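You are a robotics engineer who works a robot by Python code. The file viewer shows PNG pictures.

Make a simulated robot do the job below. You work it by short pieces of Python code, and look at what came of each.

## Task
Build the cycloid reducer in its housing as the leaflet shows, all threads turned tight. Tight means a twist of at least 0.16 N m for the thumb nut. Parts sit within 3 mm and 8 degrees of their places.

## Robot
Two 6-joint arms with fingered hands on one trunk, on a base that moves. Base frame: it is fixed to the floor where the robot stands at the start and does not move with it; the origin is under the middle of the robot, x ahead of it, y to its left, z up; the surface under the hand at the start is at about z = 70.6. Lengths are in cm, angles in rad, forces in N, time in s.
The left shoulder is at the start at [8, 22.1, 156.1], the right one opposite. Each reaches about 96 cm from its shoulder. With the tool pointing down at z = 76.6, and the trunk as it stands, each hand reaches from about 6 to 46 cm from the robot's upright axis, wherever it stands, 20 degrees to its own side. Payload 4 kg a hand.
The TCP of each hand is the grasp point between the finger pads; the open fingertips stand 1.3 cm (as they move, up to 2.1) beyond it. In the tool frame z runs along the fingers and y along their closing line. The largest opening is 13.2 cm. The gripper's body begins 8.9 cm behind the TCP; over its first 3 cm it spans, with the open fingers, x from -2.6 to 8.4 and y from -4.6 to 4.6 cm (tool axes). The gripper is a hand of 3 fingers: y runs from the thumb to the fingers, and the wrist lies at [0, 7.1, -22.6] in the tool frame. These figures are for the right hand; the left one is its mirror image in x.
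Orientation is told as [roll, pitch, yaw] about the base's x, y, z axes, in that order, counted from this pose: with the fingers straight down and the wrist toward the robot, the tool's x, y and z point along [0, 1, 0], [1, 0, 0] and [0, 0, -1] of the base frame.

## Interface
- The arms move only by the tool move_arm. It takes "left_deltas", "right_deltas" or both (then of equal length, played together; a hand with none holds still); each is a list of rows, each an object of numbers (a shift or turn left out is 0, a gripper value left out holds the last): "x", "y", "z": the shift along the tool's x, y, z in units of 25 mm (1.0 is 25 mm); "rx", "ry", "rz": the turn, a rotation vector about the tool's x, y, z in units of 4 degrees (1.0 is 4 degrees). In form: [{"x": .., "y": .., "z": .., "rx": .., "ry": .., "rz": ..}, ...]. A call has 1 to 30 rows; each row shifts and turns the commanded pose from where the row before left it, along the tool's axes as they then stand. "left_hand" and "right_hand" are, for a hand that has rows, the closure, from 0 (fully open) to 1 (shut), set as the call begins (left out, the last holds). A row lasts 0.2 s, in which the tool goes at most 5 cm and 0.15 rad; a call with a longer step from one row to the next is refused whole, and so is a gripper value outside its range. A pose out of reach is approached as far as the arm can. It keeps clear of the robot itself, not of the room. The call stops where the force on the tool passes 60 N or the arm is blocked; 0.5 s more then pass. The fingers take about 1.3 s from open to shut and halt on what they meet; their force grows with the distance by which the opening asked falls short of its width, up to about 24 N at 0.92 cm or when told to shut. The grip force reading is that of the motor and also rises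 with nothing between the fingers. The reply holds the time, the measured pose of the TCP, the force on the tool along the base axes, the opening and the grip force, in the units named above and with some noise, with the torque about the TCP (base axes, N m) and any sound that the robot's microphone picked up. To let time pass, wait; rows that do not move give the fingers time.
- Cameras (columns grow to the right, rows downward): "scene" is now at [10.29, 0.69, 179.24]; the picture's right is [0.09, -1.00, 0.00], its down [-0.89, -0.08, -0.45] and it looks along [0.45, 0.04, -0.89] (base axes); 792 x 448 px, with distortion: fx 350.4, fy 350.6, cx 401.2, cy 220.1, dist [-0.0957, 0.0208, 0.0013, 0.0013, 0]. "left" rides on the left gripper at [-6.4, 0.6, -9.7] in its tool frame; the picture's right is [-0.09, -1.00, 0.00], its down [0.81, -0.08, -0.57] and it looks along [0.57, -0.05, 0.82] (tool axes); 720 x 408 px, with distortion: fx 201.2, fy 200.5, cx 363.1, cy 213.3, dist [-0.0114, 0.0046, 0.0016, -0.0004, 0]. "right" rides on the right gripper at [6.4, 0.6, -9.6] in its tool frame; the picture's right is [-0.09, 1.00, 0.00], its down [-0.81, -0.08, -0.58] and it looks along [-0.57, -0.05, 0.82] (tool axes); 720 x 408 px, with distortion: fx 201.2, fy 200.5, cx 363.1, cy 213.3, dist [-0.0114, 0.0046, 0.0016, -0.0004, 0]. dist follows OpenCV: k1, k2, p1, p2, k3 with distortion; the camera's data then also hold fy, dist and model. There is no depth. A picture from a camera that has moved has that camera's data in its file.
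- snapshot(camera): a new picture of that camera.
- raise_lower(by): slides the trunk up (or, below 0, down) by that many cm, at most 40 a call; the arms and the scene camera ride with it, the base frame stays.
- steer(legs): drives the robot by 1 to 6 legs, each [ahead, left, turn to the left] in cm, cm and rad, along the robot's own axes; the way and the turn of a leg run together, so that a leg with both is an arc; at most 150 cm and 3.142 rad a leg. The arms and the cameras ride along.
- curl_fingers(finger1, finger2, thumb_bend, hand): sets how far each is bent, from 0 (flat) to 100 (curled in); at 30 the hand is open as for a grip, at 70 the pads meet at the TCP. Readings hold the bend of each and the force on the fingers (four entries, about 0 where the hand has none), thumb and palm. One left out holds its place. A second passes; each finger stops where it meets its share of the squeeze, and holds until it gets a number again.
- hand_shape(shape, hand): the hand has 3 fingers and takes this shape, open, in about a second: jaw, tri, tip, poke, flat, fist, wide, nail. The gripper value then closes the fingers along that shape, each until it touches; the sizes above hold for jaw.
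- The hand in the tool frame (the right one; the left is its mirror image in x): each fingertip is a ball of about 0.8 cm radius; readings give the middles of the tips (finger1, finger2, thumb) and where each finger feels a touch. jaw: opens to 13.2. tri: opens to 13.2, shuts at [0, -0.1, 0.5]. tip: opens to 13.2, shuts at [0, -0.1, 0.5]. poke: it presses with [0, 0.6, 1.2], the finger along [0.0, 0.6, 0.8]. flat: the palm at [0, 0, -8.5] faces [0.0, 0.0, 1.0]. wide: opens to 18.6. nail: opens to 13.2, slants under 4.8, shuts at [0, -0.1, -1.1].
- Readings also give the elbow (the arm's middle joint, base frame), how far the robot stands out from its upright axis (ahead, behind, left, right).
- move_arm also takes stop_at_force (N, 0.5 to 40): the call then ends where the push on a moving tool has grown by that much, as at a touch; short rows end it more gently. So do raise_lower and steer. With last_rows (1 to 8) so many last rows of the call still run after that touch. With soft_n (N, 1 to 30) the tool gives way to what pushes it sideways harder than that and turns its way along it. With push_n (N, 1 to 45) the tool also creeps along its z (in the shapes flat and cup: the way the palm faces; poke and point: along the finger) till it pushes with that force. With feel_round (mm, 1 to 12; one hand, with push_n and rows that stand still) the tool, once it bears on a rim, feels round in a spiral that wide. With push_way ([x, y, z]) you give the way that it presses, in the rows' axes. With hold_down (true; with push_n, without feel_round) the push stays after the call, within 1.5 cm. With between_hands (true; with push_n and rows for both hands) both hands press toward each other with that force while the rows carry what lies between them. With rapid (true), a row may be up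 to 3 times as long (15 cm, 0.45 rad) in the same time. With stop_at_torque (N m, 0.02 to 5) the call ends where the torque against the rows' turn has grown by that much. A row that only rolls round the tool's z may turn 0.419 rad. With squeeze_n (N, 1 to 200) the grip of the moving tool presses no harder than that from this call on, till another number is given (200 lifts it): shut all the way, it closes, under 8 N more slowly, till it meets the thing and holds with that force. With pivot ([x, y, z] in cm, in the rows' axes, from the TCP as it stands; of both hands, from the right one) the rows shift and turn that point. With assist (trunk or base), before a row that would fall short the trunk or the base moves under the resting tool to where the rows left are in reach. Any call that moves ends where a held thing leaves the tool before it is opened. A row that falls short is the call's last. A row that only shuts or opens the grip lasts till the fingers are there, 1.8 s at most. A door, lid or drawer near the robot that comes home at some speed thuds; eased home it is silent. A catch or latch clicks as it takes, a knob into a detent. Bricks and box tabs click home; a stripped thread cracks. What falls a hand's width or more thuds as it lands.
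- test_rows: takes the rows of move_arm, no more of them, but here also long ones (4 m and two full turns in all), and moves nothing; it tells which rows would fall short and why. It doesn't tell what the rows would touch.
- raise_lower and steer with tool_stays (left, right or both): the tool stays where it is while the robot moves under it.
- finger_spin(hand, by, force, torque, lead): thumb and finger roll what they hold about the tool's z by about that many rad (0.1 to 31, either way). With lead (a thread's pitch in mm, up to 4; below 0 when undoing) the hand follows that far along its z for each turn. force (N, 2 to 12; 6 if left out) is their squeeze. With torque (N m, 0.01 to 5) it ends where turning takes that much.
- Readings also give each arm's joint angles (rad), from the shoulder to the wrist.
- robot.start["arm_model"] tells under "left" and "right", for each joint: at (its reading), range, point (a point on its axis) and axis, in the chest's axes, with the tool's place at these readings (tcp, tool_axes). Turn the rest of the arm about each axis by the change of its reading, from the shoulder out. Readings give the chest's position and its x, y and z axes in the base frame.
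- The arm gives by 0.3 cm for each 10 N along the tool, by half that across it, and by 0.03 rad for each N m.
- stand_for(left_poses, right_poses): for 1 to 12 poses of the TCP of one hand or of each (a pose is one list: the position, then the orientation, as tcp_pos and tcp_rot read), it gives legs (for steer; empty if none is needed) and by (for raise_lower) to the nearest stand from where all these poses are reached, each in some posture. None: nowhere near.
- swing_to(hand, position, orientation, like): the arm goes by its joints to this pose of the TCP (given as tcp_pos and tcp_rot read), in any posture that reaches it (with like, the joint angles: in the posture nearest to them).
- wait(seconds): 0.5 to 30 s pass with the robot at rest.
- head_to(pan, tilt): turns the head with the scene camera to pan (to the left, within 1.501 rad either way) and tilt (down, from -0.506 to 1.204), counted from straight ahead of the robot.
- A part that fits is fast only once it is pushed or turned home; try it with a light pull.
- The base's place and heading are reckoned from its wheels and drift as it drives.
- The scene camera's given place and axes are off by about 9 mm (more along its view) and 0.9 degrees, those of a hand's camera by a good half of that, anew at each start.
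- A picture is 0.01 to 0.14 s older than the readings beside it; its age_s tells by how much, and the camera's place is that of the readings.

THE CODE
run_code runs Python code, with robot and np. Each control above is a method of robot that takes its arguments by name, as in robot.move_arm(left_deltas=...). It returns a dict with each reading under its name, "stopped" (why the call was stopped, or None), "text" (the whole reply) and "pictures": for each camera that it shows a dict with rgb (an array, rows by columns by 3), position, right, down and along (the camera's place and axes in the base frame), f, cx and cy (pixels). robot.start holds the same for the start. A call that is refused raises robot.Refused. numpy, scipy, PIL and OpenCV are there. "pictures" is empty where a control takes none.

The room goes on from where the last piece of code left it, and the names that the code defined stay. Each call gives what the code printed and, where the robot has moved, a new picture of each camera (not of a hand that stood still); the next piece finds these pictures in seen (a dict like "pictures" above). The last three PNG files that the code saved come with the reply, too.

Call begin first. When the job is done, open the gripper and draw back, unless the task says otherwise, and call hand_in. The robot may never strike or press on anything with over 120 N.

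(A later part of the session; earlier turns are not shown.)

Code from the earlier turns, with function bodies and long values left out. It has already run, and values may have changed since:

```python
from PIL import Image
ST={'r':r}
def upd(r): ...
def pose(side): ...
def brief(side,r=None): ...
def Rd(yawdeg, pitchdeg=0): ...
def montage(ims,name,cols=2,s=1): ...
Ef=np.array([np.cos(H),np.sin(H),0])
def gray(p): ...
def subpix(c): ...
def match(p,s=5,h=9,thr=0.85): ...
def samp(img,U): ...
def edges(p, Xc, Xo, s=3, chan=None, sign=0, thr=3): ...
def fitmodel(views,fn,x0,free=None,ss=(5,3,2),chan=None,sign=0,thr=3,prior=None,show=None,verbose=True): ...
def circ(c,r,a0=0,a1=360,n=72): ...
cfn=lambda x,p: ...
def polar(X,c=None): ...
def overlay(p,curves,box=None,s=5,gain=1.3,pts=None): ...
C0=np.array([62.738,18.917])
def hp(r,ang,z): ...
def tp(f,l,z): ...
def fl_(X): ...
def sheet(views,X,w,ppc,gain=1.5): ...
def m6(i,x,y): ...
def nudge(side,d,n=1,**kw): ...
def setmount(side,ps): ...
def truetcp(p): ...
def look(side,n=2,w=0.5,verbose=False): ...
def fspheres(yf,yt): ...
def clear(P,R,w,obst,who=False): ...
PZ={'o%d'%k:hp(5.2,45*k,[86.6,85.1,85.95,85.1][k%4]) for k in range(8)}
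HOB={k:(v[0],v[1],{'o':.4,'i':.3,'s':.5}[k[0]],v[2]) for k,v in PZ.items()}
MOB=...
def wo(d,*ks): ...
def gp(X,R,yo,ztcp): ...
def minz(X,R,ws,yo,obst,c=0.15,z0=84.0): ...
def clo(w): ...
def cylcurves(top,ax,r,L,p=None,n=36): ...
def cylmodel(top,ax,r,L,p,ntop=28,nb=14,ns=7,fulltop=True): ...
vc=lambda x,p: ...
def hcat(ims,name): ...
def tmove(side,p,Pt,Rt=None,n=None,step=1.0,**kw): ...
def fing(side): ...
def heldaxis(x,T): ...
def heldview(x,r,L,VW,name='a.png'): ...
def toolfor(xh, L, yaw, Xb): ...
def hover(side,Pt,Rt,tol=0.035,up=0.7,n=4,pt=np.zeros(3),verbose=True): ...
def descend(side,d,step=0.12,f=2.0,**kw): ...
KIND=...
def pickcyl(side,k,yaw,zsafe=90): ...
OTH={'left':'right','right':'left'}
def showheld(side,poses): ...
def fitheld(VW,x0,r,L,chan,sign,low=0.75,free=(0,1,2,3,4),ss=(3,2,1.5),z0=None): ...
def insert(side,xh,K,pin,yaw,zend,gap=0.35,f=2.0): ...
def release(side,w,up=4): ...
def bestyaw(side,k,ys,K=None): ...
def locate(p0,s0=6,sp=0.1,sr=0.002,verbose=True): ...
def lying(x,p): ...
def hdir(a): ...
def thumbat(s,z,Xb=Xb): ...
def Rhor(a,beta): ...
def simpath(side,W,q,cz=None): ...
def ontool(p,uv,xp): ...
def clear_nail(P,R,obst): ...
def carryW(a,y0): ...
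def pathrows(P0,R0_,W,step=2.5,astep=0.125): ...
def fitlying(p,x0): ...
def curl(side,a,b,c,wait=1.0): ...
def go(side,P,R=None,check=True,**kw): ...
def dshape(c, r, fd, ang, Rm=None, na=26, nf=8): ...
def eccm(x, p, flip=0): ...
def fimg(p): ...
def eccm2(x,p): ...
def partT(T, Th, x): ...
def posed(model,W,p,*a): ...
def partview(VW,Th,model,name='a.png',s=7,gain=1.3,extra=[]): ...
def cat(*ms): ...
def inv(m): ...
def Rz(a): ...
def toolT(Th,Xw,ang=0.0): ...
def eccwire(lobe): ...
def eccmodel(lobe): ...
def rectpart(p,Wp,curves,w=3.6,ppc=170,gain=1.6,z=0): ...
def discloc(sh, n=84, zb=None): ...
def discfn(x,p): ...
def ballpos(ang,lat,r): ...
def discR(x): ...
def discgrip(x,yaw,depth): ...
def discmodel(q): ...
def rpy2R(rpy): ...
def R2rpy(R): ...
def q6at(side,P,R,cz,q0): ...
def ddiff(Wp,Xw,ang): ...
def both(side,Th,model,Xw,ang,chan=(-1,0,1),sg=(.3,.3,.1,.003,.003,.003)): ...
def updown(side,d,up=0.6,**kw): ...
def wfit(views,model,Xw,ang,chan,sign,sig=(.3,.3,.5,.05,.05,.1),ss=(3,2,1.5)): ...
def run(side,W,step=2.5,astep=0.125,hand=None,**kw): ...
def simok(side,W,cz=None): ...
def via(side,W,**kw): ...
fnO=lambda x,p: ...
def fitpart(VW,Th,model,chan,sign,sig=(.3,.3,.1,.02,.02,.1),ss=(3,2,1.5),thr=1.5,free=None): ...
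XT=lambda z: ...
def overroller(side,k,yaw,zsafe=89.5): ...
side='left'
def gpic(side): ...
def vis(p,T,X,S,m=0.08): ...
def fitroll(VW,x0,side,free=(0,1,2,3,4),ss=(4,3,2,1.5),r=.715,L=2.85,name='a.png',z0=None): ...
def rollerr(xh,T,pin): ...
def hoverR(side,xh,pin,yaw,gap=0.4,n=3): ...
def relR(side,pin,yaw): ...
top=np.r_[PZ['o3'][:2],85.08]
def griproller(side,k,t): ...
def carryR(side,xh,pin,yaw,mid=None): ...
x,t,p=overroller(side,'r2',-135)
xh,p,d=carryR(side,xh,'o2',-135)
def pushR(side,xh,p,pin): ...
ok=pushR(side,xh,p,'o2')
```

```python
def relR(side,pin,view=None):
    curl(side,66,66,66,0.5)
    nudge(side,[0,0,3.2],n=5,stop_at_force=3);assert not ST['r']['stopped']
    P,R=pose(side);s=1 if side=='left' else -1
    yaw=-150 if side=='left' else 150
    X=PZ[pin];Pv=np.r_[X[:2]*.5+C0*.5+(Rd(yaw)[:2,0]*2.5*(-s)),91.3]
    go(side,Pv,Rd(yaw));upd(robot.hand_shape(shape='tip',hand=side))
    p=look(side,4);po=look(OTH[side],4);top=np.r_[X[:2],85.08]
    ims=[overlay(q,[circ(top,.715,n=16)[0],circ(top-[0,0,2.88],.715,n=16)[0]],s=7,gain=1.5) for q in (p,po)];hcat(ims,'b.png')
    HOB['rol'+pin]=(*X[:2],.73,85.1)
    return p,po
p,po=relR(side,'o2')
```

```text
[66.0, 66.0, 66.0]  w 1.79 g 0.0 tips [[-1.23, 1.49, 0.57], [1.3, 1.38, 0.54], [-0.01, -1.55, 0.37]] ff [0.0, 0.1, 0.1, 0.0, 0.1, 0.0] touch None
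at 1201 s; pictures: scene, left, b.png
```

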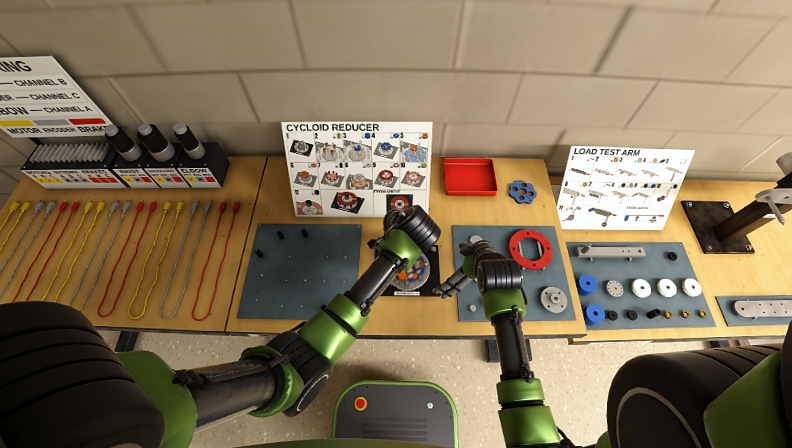

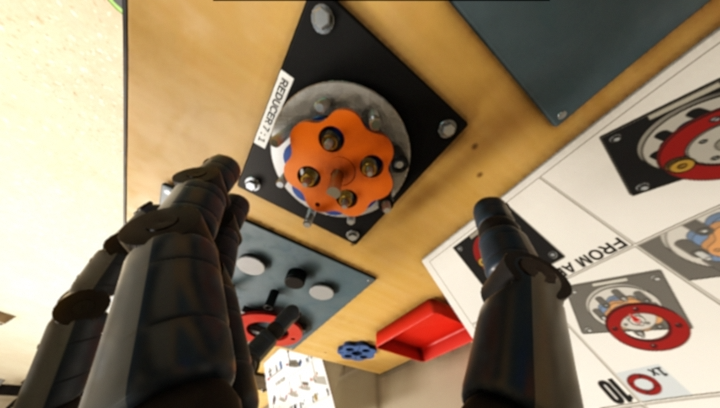

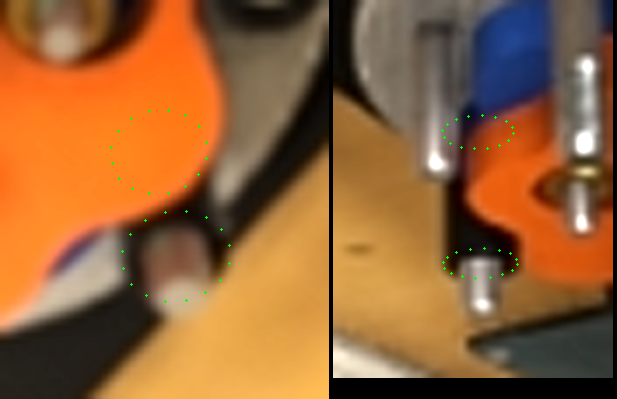

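```python
def griproller(side,k,t):
    curl(side,66,66,66,0.5);curl(side,68,68,68.3,0.5);curl(side,69,69,69.4,0.5)
    ims=[gpic(side)]
    nudge(side,[0,0,0.4],n=2);upd(robot.wait(seconds=2));fing(side);ims.append(gpic(side))
    ff=ST['r'][side+'_finger forces'];montage(ims,'c.png',2,3)
    assert min(ff[0],ff[1])>2 and ff[4]>3.5 and abs(ff[0]-ff[1])<2 and ST['r'][side+'_gripper_width']>0.6,'grip'
    MOB.pop(k,None);return np.array([0,.58,0,.12,t[2]])
x,t,p=overroller(side,'r1',-135)
xh=griproller(side,'r1',t)
xh,p,d=carryR(side,xh,'o4',-150,mid=[(-3,12)])
```

```text
clear (2.01, 'peg8')
loc n 14 table 2 med 0.21 dpos [ 0.042 -0.052 -0.063] drot [-1.   1.   0.1] sd 0.064
fit [52.393, 42.15, 83.68, 0.715, 2.8] n 50 med 0.28
in tool [ 0.039  0.576 -0.109] 7
in tool [-0.038  0.356 -0.174] 6
in tool [ 0.068  0.499 -0.016] 8
[66.0, 66.0, 65.0]  w 1.74 g 0.1 tips [[-1.21, 1.49, 0.5], [1.24, 1.43, 0.47], [-0.05, -1.68, 0.37]] ff [0.0, 0.0, 0.1, 0.0, 0.1, 0.0] touch None
[69.0, 69.0, 66.0]  w 1.19 g 1.3 tips [[-1.23, 1.05, 0.53], [1.09, 0.89, 0.5], [0.01, -1.59, 0.38]] ff [0.7, 0.7, 0.0, 0.0, 1.1, 0.0] touch [[-0.61, 0.66, 0.45], [0.64, 0.59, 0.54], [-0.05, -0.7, 0.38]]
[69.0, 70.0, 69.0]  w 1.0 g 4.0 tips [[-1.31, 0.94, 0.54], [1.17, 0.88, 0.54], [-0.02, -1.24, 0.53]] ff [2.2, 2.7, 0.0, 0.0, 4.4, 0.0] touch [[-0.53, 0.63, 0.46], [0.64, 0.5, 0.51], [-0.08, -0.55, 0.52]]
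  w 0.95 g 5.4 tips [[-1.2, 1.03, 0.58], [1.18, 1.04, 0.55], [0.08, -1.0, 0.45]] ff [3.4, 2.7, 0.0, 0.1, 5.1, 0.0] touch [[-0.59, 0.71, 0.62], [0.62, 0.83, 0.44], [0.01, -0.4, 0.43]]
  w 0.93 g 5.6 tips [[-1.2, 1.03, 0.58], [1.18, 1.04, 0.55], [0.08, -1.0, 0.45]] ff [3.5, 2.9, 0.0, 0.0, 5.0, 0.0] touch [[-0.53, 0.67, 0.57], [0.64, 0.86, 0.48], [0.09, -0.42, 0.57]]
fit [-0.054, 0.545, -0.032, 0.131, -0.148] n 43 med 0.23
bottom-pin df 0.097 dl -0.153 dz 1.19 axis f -0.025 l 0.018
fit [-0.049, 0.542, -0.026, 0.129, -0.148] n 42 med 0.18
bottom-pin df -0.015 dl -0.008 dz 0.39 axis f 0.006 l -0.006
  w 0.93 g 5.7 tips [[-1.2, 1.03, 0.58], [1.18, 1.04, 0.55], [0.08, -1.0, 0.45]] ff [3.4, 2.9, 0.0, 0.0, 4.9, 0.0] touch [[-0.68, 0.73, 0.56], [0.62, 0.8, 0.43], [-0.03, -0.47, 0.44]]
at 1230 s; pictures: scene, left, c.png, b.png, a.png
```

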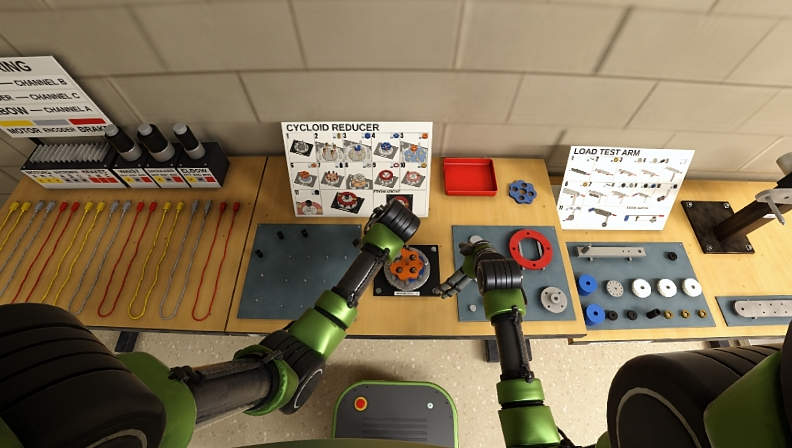

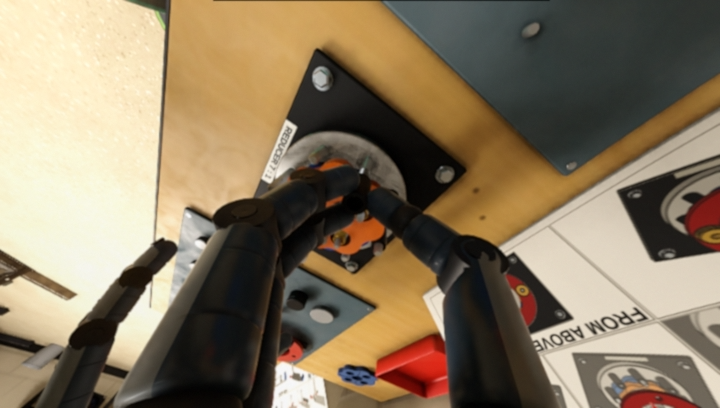

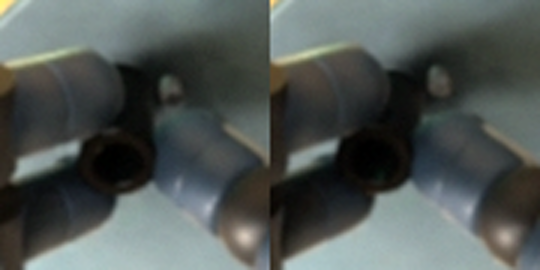

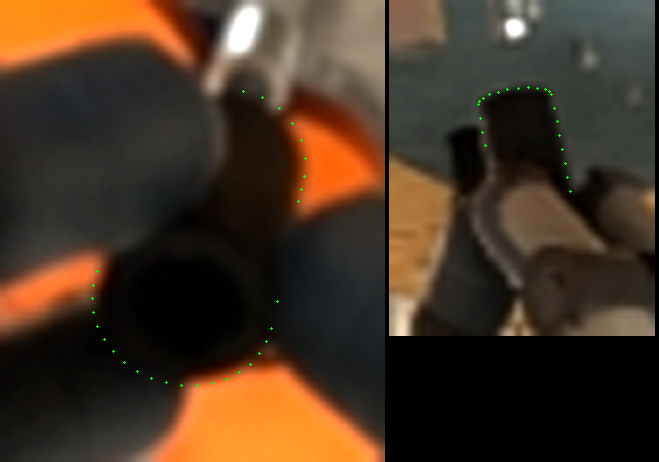

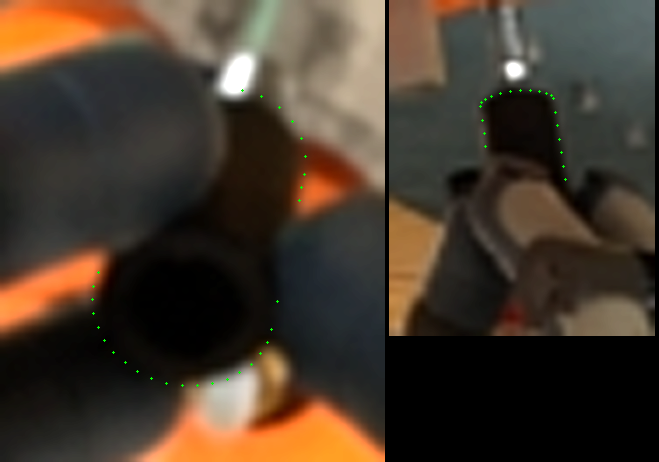

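```python
def pushR(side,xh,p,pin):
    P,R=p['true'];ob=wo(HOB,pin)
    zend=next(z for z in np.arange(86.3,88,.05) if min(clear(np.r_[P[:2],z],R,w,ob) for w in (.8,1.8))>0.25)
    r=descend(side,P[2]-zend,step=.1,f=2.5);fing(side);st=r['stopped']
    p=look(side,3);po=look(OTH[side],4);VW=[(p,p['true']),(po,p['true'])]
    d,ax=rollerr(xh,p['true'],pin);print('zend',zend,p['true'][0][2])
    x2=fitroll(VW[:1],xh,side,free=(4,),ss=(3,2),name=None)
    heldview(xh,.715,2.88,VW,'a.png')
    return d[2]<-0.9 and abs(x2[4]-xh[4])<0.3
ok=pushR(side,xh,p,'o4');print(ok)
if ok: p,po=relR(side,'o4')
```

```text
Traceback (most recent call last):
  File "code164", line 4, in pushR
    r=descend(side,P[2]-zend,step=.1,f=2.5);fing(side);st=r['stopped']
  File "code50", line 19, in descend
    n=int(np.ceil(d/step));r=nudge(side,[0,0,-d],n=n,stop_at_force=f,**kw);brief(side);return r
                             ~~~~~^^^^^^^^^^^^^^^^^^^^^^^^^^^^^^^^^^^^^^^^
  File "code32", line 8, in nudge
    return mv(side,[dict(x=float(v[0]),y=float(v[1]),z=float(v[2]))]*n,**kw)
  File "code8", line 29, in mv
    return upd(robot.move_arm(**{side+'_deltas':rows},**kw))
               ~~~~~~~~~~~~~~^^^^^^^^^^^^^^^^^^^^^^^^^^^^^^
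Refused: the rows must be a list of 1 to 30 entries
at 1230 s; pictures: none, as the robot has not moved
```

```python
def descend(side,d,step=0.12,f=2.0,**kw):
    n=min(30,int(np.ceil(d/step)));r=nudge(side,[0,0,-d],n=n,stop_at_force=f,**kw);brief(side);return r
ok=pushR(side,xh,p,'o4');print(ok)
if ok: p,po=relR(side,'o4')
```

```text
left t 1236.1 pos [63.54, 24.26, 86.67] rot [-0.034, -0.131, -2.717] F [0.5, -1.5, 0.6] T [-0.01, -0.01, 0.0] w 0.94 g 5.2 stop None
  w 0.94 g 5.2 tips [[-1.26, 1.07, 0.52], [1.14, 0.98, 0.65], [-0.1, -1.14, 0.48]] ff [2.8, 3.4, 0.0, 0.1, 5.0, 0.1] touch [[-0.6, 0.69, 0.56], [0.68, 0.72, 0.61], [0.01, -0.5, 0.6]]
bottom-pin df -0.109 dl -0.027 dz -2.51 axis f 0.006 l -0.006
zend 86.49999999999999 86.75125972427843
fit [-0.049, 0.542, -0.026, 0.129, -0.13] n 27 med 1.03
True
[66.0, 66.0, 66.0]  w 1.78 g 0.1 tips [[-1.3, 1.41, 0.42], [1.25, 1.49, 0.46], [-0.03, -1.7, 0.48]] ff [0.0, 0.0, 0.1, 0.0, 0.1, 0.1] touch None
at 1243 s; pictures: scene, left, a.png, b.png
```

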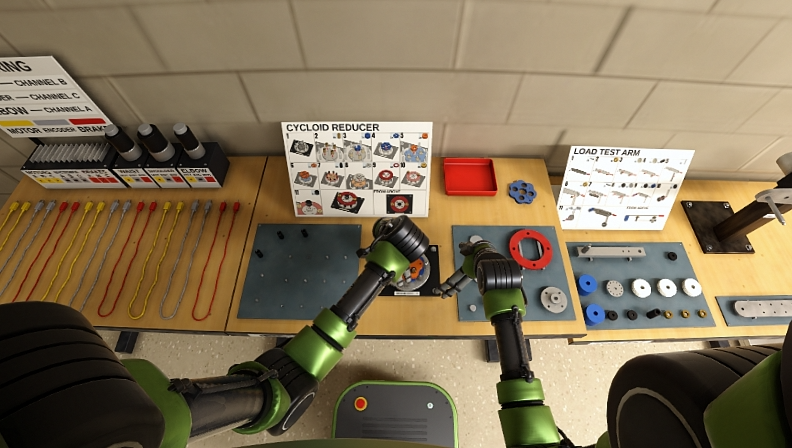

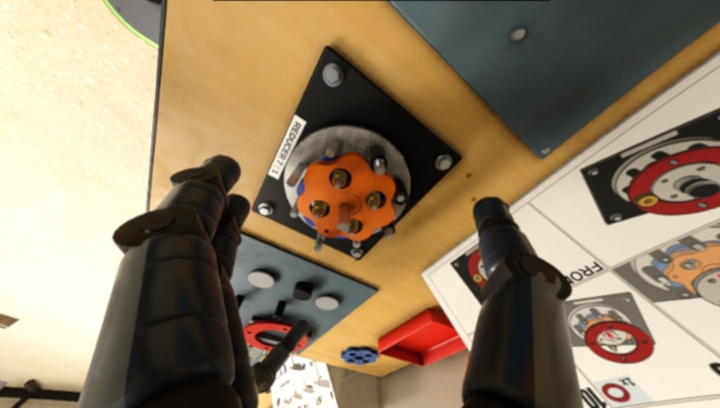

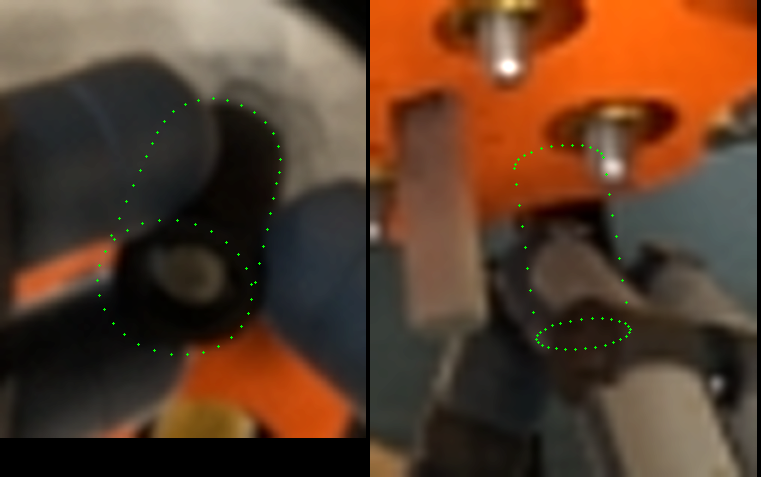

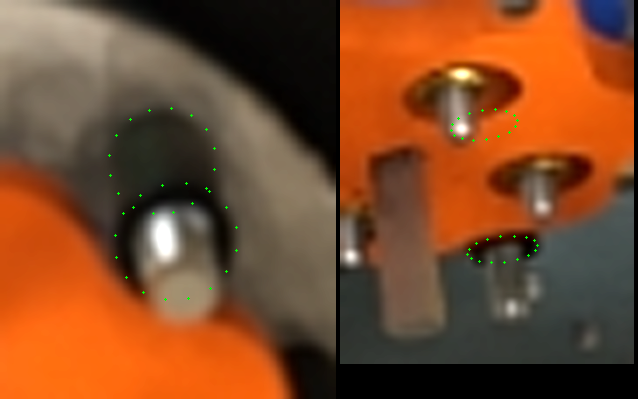

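```python
x,t,p=overroller(side,'r4',-125)
xh=griproller(side,'r4',t)
xh,p,d=carryR(side,xh,'o1',-108,mid=[(8.5,14),(8.5,2)])
```

```text
clear (3.79, 'r5')
loc n 20 table 1 med 0.21 dpos [-0.151 -0.031  0.068] drot [-1.1 -0.1 -1.2] sd 0.039
fit [76.039, 48.87, 83.68, 0.715, 2.8] n 49 med 0.26
in tool [-0.106  0.571 -0.055] 12
in tool [ 0.075  0.366 -0.119] 13
in tool [ 0.033  0.439 -0.132] 14
[66.0, 66.0, 65.0]  w 1.76 g 0.1 tips [[-1.24, 1.53, 0.59], [1.18, 1.5, 0.53], [-0.06, -1.63, 0.34]] ff [0.0, 0.0, 0.1, 0.0, 0.1, 0.0] touch None
[68.0, 68.0, 67.0]  w 1.12 g 2.1 tips [[-1.2, 1.22, 0.48], [1.18, 1.1, 0.51], [0.03, -1.22, 0.25]] ff [0.7, 1.1, 0.1, 0.0, 2.0, 0.0] touch [[-0.56, 0.63, 0.45], [0.68, 0.68, 0.51], [-0.02, -0.33, 0.37]]
[68.0, 68.0, 69.0]  w 1.06 g 4.5 tips [[-1.2, 1.12, 0.54], [1.16, 1.11, 0.54], [-0.01, -1.12, 0.43]] ff [2.3, 2.7, 0.1, 0.1, 3.9, 0.0] touch [[-0.58, 0.84, 0.48], [0.57, 0.72, 0.54], [0.0, -0.39, 0.43]]
  w 1.06 g 4.6 tips [[-1.2, 1.12, 0.54], [1.16, 1.11, 0.54], [-0.01, -1.12, 0.43]] ff [2.4, 2.7, 0.1, 0.0, 3.9, 0.1] touch [[-0.58, 0.85, 0.5], [0.59, 0.74, 0.4], [-0.03, -0.47, 0.35]]
  w 1.05 g 4.8 tips [[-1.2, 1.12, 0.54], [1.16, 1.11, 0.54], [-0.01, -1.12, 0.43]] ff [2.4, 2.8, 0.0, 0.0, 3.8, 0.1] touch [[-0.61, 0.74, 0.51], [0.6, 0.67, 0.49], [0.01, -0.4, 0.31]]
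fit [-0.004, 0.377, 0.079, -0.042, -0.211] n 47 med 0.16
bottom-pin df -0.233 dl -0.153 dz 1.58 axis f 0.135 l 0.131
fit [-0.003, 0.407, 0.076, -0.025, -0.222] n 48 med 0.22
bottom-pin df 0.001 dl -0.000 dz 0.44 axis f -0.010 l -0.016
  w 1.01 g 3.8 tips [[-1.2, 1.12, 0.54], [1.16, 1.11, 0.54], [-0.01, -1.12, 0.43]] ff [2.5, 3.0, 0.0, 0.0, 3.7, 0.0] touch [[-0.55, 0.83, 0.48], [0.56, 0.79, 0.43], [-0.05, -0.46, 0.43]]
at 1275 s; pictures: scene, left, c.png, b.png, a.png
```

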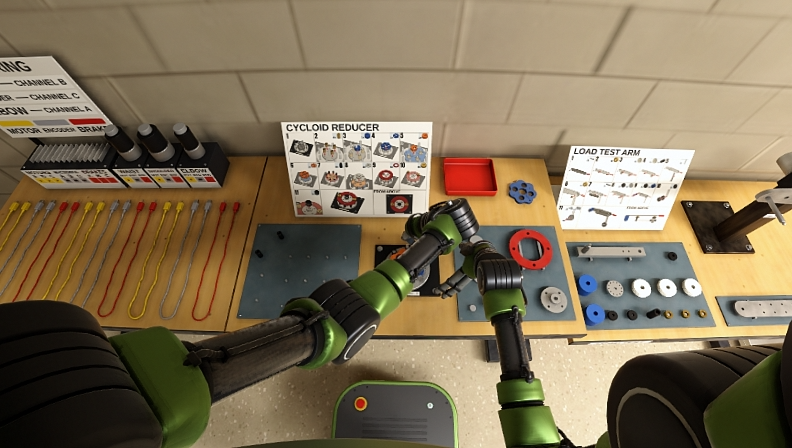

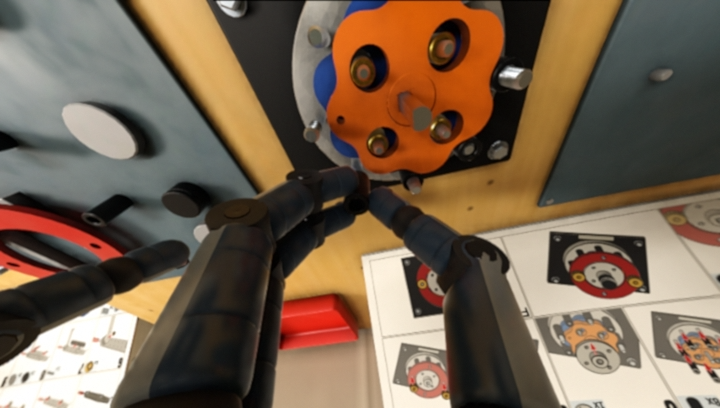

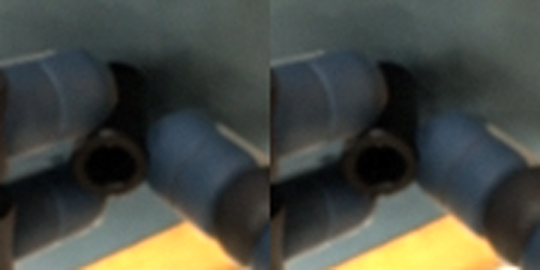

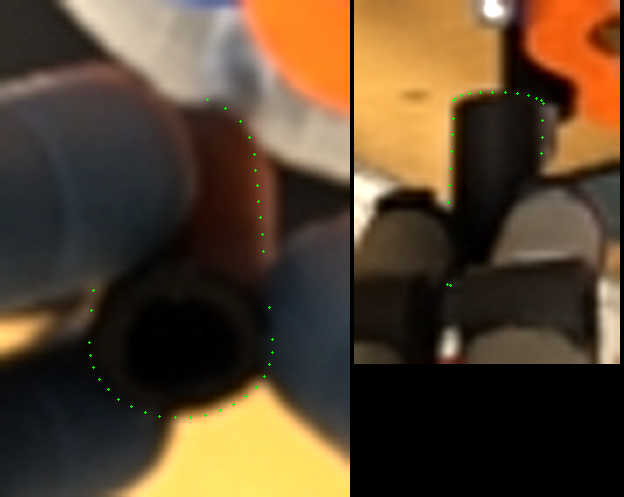

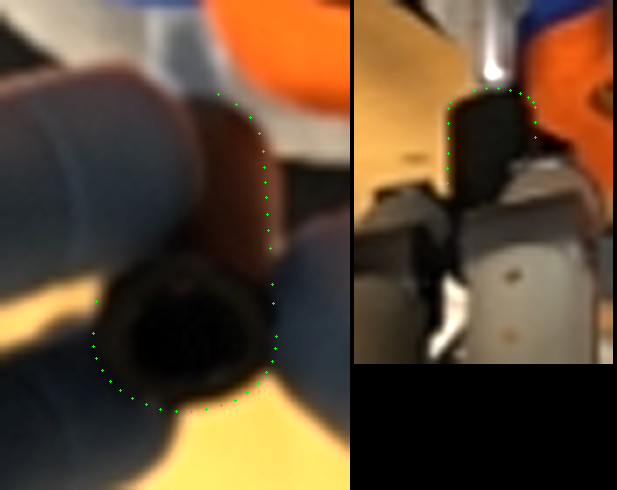

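```python
P,R=pose(side)
via(side,[(P+[0,0,1],R),(P+[0,0,1]+Ef*3.5,R)],step=1.2)
p=look(side,5);po=look('right',4);VW=[(p,p['true']),(po,p['true'])]
xh=fitroll(VW,xh,side,ss=(3,2,1.5),name='b.png')
via(side,[(P+[0,0,1],R)],step=1.2)
def hover1(side,xh,pin,yaw,gap=0.4):
    Pt,Rt=toolfor(xh,2.88,yaw,PZ[pin]+[0,0,gap])
    p=hover(side,Pt,Rt,tol=0.045,n=4,verbose=False,pt=np.array([xh[0]-2.88*xh[2],xh[1]-2.88*xh[3],xh[4]+2.88]))
    po=look(OTH[side],4);heldview(xh,.715,2.88,[(p,p['true']),(po,p['true'])]);d,ax=rollerr(xh,p['true'],pin);fing(side);return p,d
p,d=hover1(side,xh,'o1',-108)
```

```text
fit [-0.027, 0.418, 0.036, 0.026, -0.216] n 47 med 0.09
bottom-pin df -0.032 dl -0.019 dz 0.34 axis f 0.002 l 0.003
  w 1.01 g 4.3 tips [[-1.2, 1.12, 0.54], [1.16, 1.11, 0.54], [-0.01, -1.12, 0.43]] ff [2.6, 3.0, 0.1, 0.0, 3.7, 0.0] touch [[-0.62, 0.84, 0.49], [0.57, 0.77, 0.55], [-0.04, -0.43, 0.4]]
at 1281 s; pictures: scene, left, b.png, a.png
```

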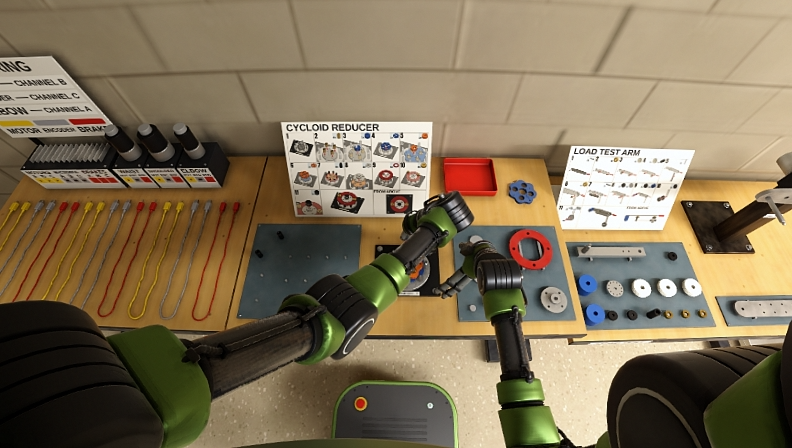

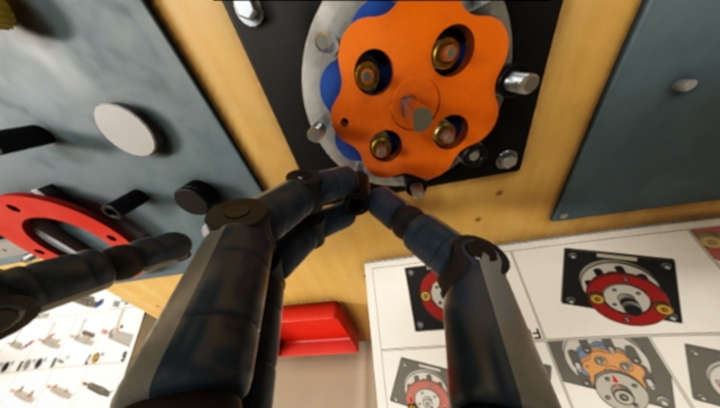

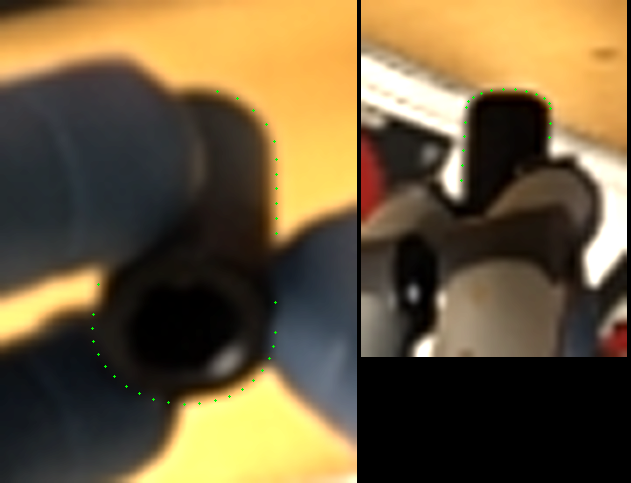

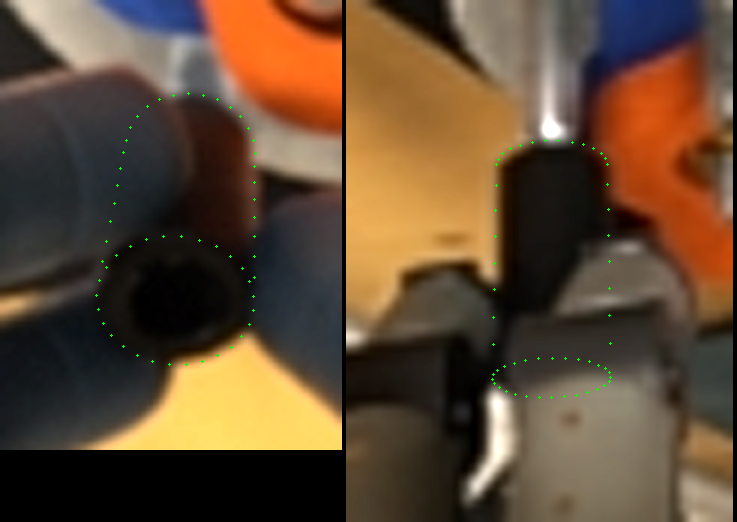

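```python
VIEW_L=(P+[0,0,1]+Ef*3.5,R);print(fl_(VIEW_L[0]),VIEW_L[0])
ok=pushR(side,xh,p,'o1');print(ok)
if ok: p,po=relR(side,'o1')
```

```text
[ 7.462 -3.285] [69.843 14.918 89.22 ]
left t 1284.7 pos [66.23, 15.21, 86.62] rot [0.035, -0.03, -1.98] F [0.3, 1.1, 0.4] T [0.01, 0.01, -0.02] w 0.97 g 5.1 stop None
  w 0.97 g 5.1 tips [[-1.26, 1.02, 0.8], [1.25, 0.98, 0.58], [0.0, -1.13, 0.5]] ff [3.1, 2.9, 0.1, 0.0, 4.2, 0.0] touch [[-0.55, 0.72, 0.55], [0.67, 0.72, 0.58], [0.01, -0.44, 0.51]]
bottom-pin df -0.068 dl -0.068 dz -1.14 axis f 0.002 l 0.003
zend 86.64999999999998 86.61693051003017
fit [-0.027, 0.418, 0.036, 0.026, -0.155] n 29 med 0.28
True
[66.0, 66.0, 66.0]  w 1.7 g 0.0 tips [[-1.17, 1.4, 0.58], [1.2, 1.53, 0.65], [-0.03, -1.7, 0.46]] ff [0.1, 0.0, 0.0, 0.0, 0.0, 0.0] touch None
at 1293 s; pictures: scene, left, a.png, b.png
```

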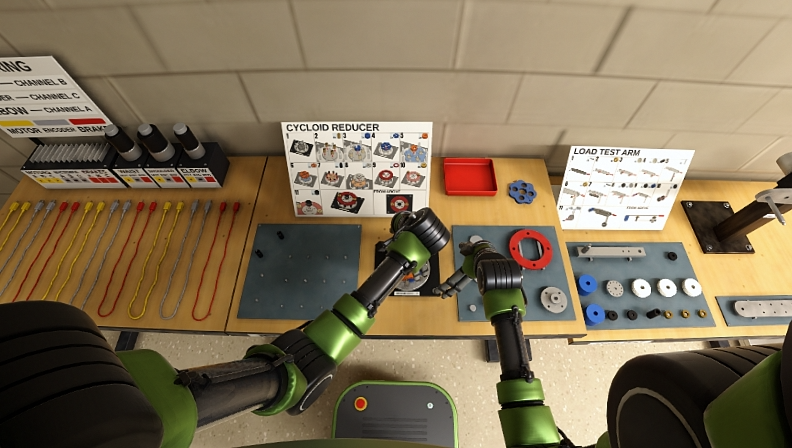

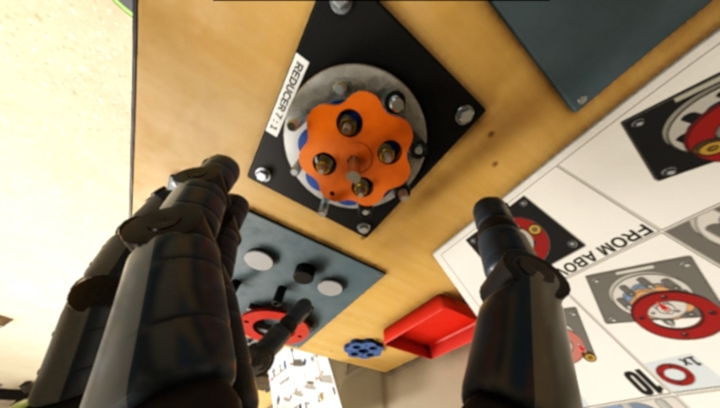

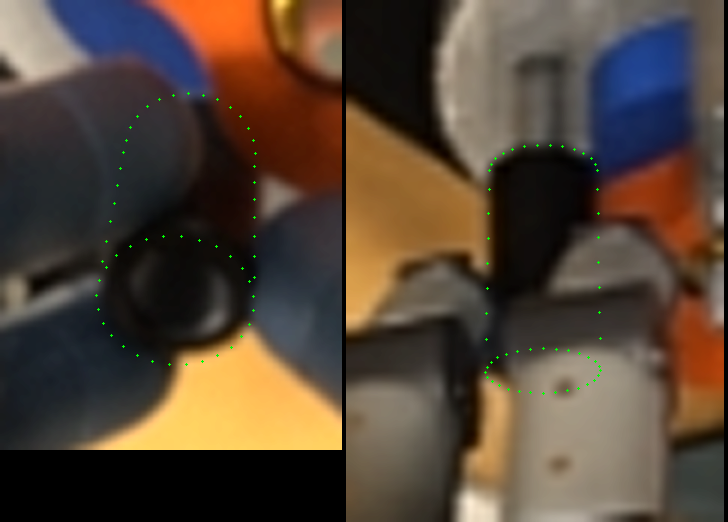

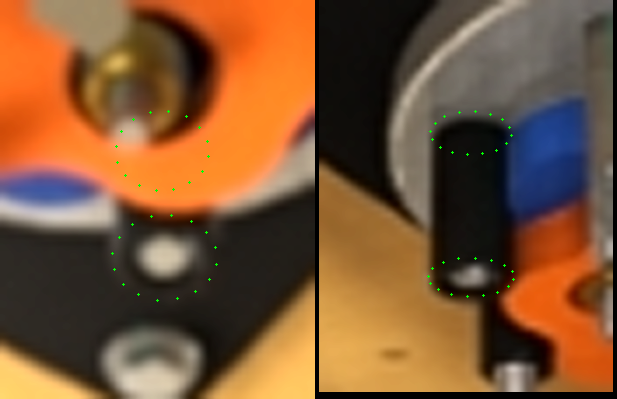

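```python
def carryR2(side,xh,pin,yaw,view,vyaw,mid,pre=()):
    Pa,Ra=pose(side)
    via(side,[(np.r_[Pa[:2],87.6],Ra)]+[(tp(*m,89.3),Rd(vyaw)) for m in pre]+[(tp(*view),Rd(vyaw))],step=1.5,astep=.07);fing(side)
    p=look(side,5);po=look(OTH[side],4);VW=[(p,p['true']),(po,p['true'])]
    xh=fitroll(VW,xh,side,ss=(4,3,2,1.5),name='b.png')
    assert np.hypot(xh[2],xh[3])<0.25 and abs(xh[0])<.25 and abs(xh[1]-.5)<.25,'fit'
    Pt,Rt=toolfor(xh,2.88,yaw,PZ[pin]+[0,0,1.1]);zs=max(Pt[2],90.0)
    via(side,[(tp(*m,zs),Rt) for m in mid]+[(np.r_[Pt[:2],zs],Rt),(Pt-[0,0,.01],Rt)],step=1.5,astep=.07)
    p,d=hover1(side,xh,pin,yaw);return xh,p,d
x,t,p=overroller(side,'r5',-130)
xh=griproller(side,'r5',t);xh[1]=.5;xh[3]=.08
xh,p,d=carryR2(side,xh,'o5',-155,(8.5,0,89),-135,[(8,8),(-2,9.5)])
```

```text
clear (3.93, 'peg0')
loc n 10 table 0 med 0.19 dpos [-0.123 -0.024 -0.028] drot [-0.5  0.4 -1.4] sd 0.052
fit [75.867, 56.211, 83.68, 0.715, 2.8] n 47 med 0.22
in tool [-0.049  0.423 -0.257] 5
[66.0, 66.0, 66.0]  w 1.75 g 0.2 tips [[-1.23, 1.52, 0.58], [1.13, 1.47, 0.49], [0.01, -1.6, 0.42]] ff [0.0, 0.0, 0.0, 0.0, 0.1, 0.1] touch None
[69.0, 69.0, 67.0]  w 1.13 g 2.2 tips [[-1.2, 1.05, 0.47], [1.14, 0.98, 0.34], [-0.01, -1.31, 0.28]] ff [1.1, 1.3, 0.1, 0.0, 2.2, 0.0] touch [[-0.64, 0.58, 0.55], [0.75, 0.44, 0.47], [0.02, -0.64, 0.4]]
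[69.0, 67.0, 69.0]  w 1.07 g 2.0 tips [[-1.21, 0.99, 0.61], [1.18, 1.23, 0.58], [0.02, -1.35, 0.51]] ff [1.7, 0.4, 0.0, 0.0, 1.4, 0.1] touch [[-0.58, 0.72, 0.67], [0.51, 0.69, 0.6], [-0.05, -0.55, 0.51]]
  w 0.94 g 4.3 tips [[-1.13, 1.1, 0.48], [1.18, 1.15, 0.61], [0.03, -1.13, 0.39]] ff [2.0, 3.1, 0.0, 0.0, 4.3, 0.0] touch [[-0.57, 0.74, 0.52], [0.64, 0.66, 0.53], [0.11, -0.41, 0.41]]
Traceback (most recent call last):
  File "code169", line 11, in <module>
    xh=griproller(side,'r5',t);xh[1]=.5;xh[3]=.08
  File "code163", line 6, in griproller
    assert min(ff[0],ff[1])>2 and ff[4]>3.5 and abs(ff[0]-ff[1])<2 and ST['r'][side+'_gripper_width']>0.6,'grip'
           ^^^^^^^^^^^^^^^^^^^^^^^^^^^^^^^^^^^^^^^^^^^^^^^^^^^^^^^^^^^^^^^^^^^^^^^^^^^^^^^^^^^^^^^^^^^^^^
AssertionError: grip
at 1308 s; pictures: scene, left, a.png, c.png
```

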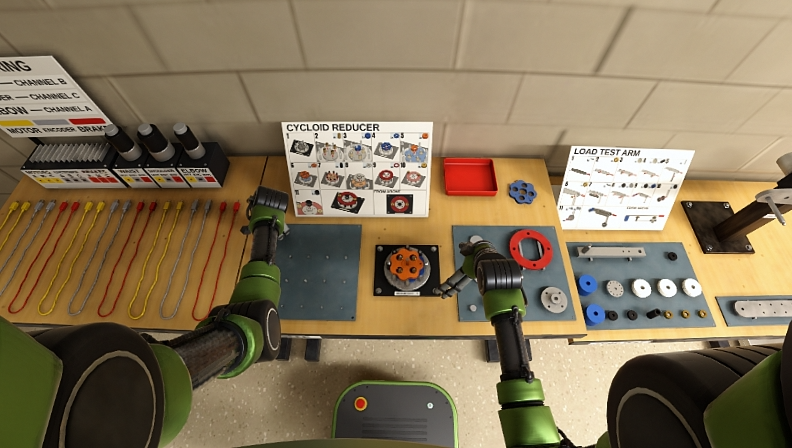

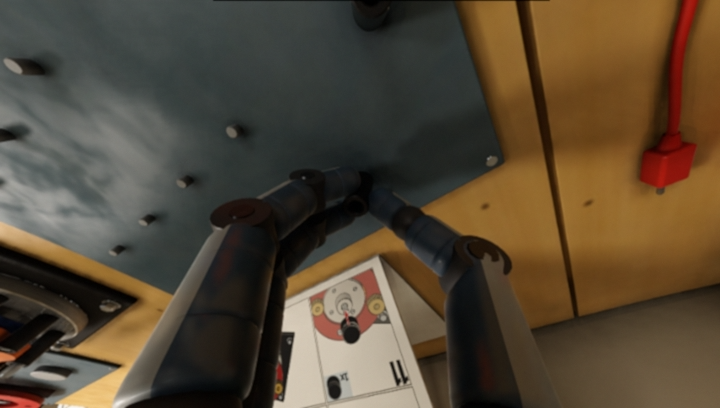

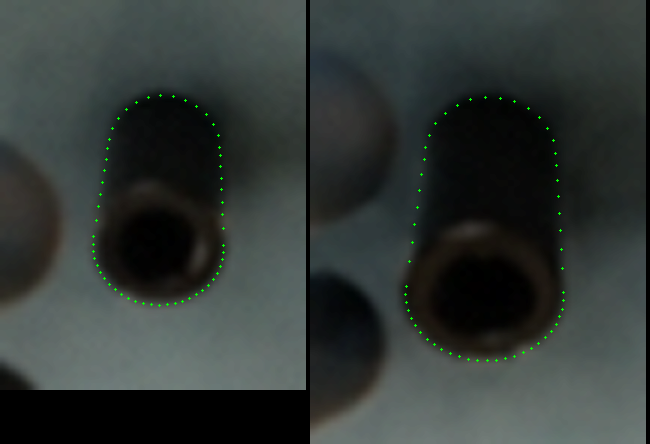

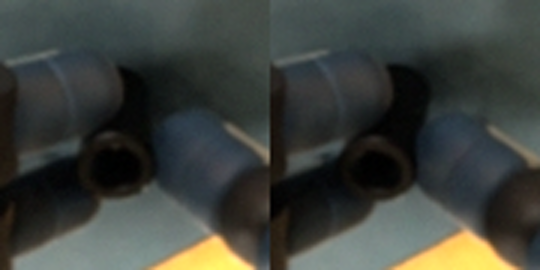

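```python
ims=[gpic(side)]
for i in range(2):
    nudge(side,[0,0,1.2],n=1);nudge(side,[0,0,-1.2],n=1);upd(robot.wait(seconds=3));fing(side);ims.append(gpic(side))
montage(ims,'c.png',3,4)
```

```text
w 0.94 g 4.8 tips [[-1.13, 1.1, 0.48], [1.18, 1.15, 0.61], [0.03, -1.13, 0.39]] ff [2.2, 3.1, 0.0, 0.0, 4.2, 0.0] touch [[-0.59, 0.65, 0.54], [0.7, 0.7, 0.52], [0.11, -0.41, 0.4]]
  w 0.93 g 4.5 tips [[-1.13, 1.1, 0.48], [1.18, 1.15, 0.61], [0.03, -1.13, 0.39]] ff [2.1, 3.0, 0.0, 0.1, 4.4, 0.1] touch [[-0.57, 0.7, 0.59], [0.74, 0.65, 0.53], [0.07, -0.38, 0.38]]
at 1317 s; pictures: scene, c.png
```

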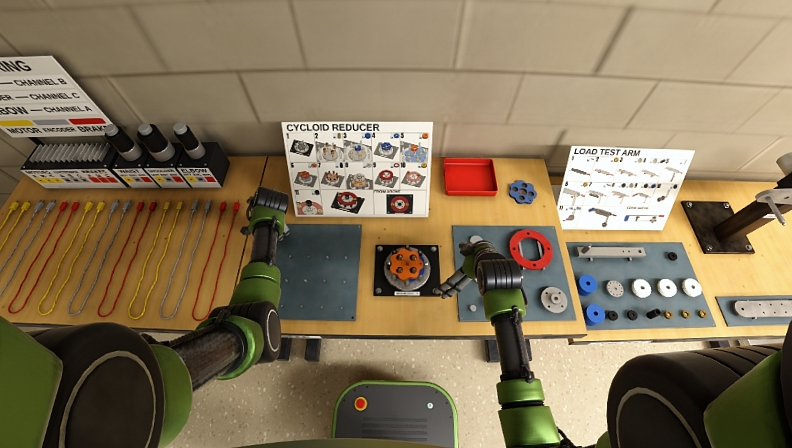

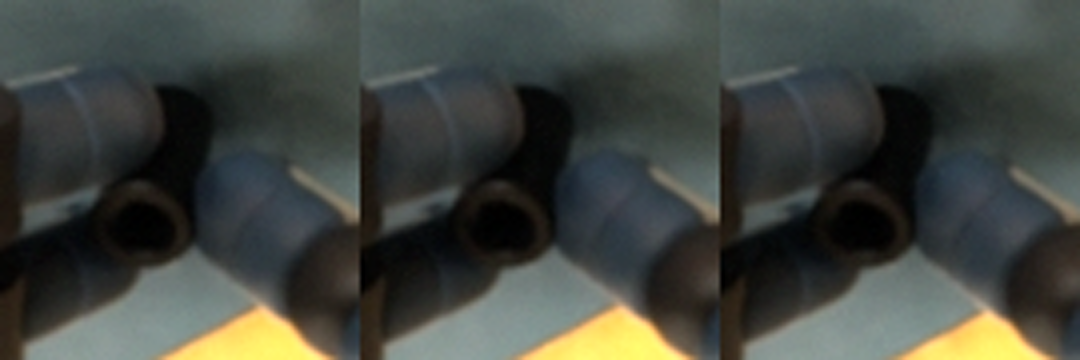

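```python
MOB.pop('r5');xh=np.array([0,.52,0,.15,-.25])
xh,p,d=carryR2(side,xh,'o5',-155,(8.5,0,89),-135,[(8,8),(-2,9.5)])
```

```text
w 0.92 g 4.8 tips [[-1.13, 1.1, 0.48], [1.18, 1.15, 0.61], [0.03, -1.13, 0.39]] ff [2.2, 3.1, 0.0, 0.1, 4.2, 0.0] touch [[-0.56, 0.64, 0.49], [0.65, 0.65, 0.47], [0.16, -0.4, 0.42]]
fit [0.04, 0.452, 0.077, 0.133, -0.307] n 45 med 0.12
bottom-pin df 0.051 dl 0.046 dz 0.48 axis f -0.001 l 0.001
  w 0.93 g 4.6 tips [[-1.13, 1.1, 0.48], [1.18, 1.15, 0.61], [0.03, -1.13, 0.39]] ff [2.4, 3.2, 0.0, 0.0, 4.1, 0.0] touch [[-0.59, 0.68, 0.51], [0.67, 0.63, 0.48], [0.05, -0.37, 0.43]]
at 1337 s; pictures: scene, left, b.png, a.png
```

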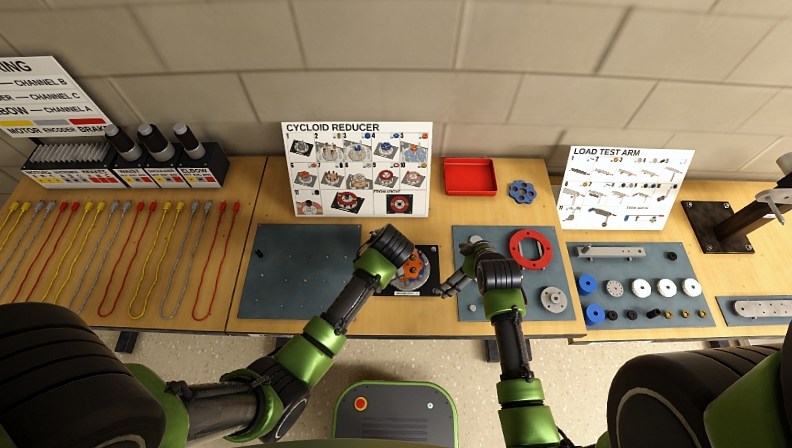

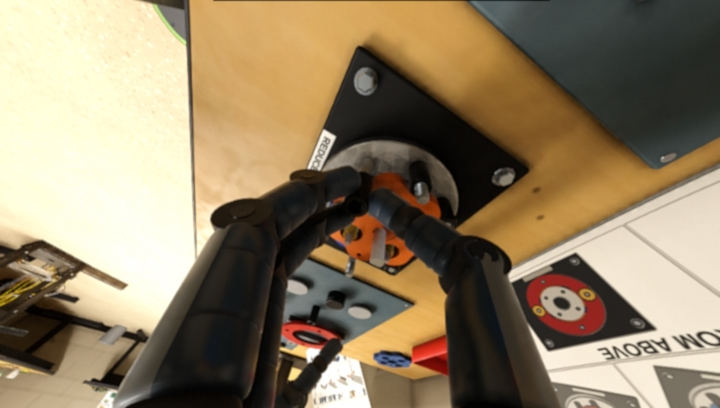

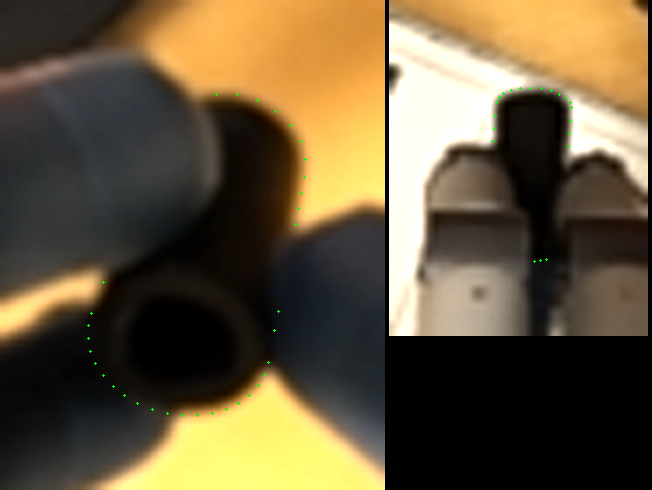

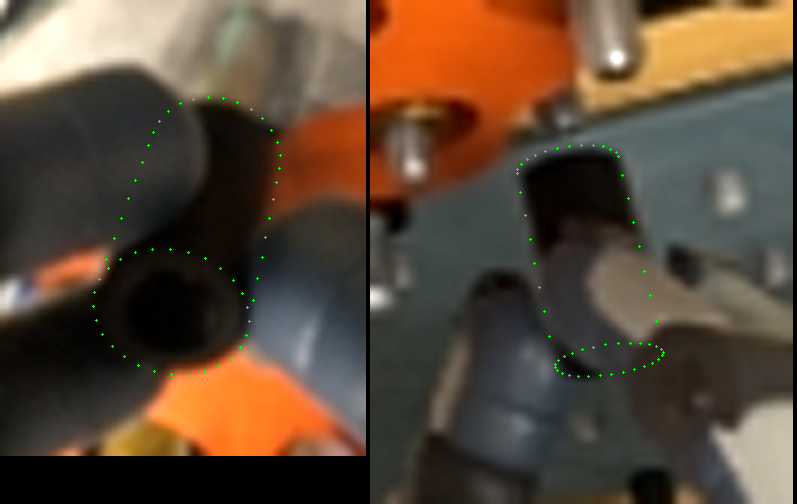

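```python
ok=pushR(side,xh,p,'o5');print(ok)
if ok: p,po=relR(side,'o5')
```

```text
left t 1339.7 pos [59.81, 23.04, 87.28] rot [0.079, -0.132, -2.81] F [0.2, -0.7, -0.2] T [0.0, -0.01, 0.01] w 0.93 g 4.9 stop None
  w 0.93 g 4.9 tips [[-1.13, 1.1, 0.48], [1.18, 1.15, 0.61], [0.03, -1.13, 0.39]] ff [2.3, 3.3, 0.0, 0.0, 4.1, 0.1] touch [[-0.65, 0.73, 0.48], [0.72, 0.7, 0.5], [0.18, -0.43, 0.37]]
bottom-pin df 0.011 dl 0.038 dz -0.36 axis f 0.000 l 0.001
zend 87.24999999999994 87.25224159771888
fit [0.04, 0.452, 0.077, 0.133, -0.321] n 28 med 0.21
False
at 1341 s; pictures: scene, left, a.png
```

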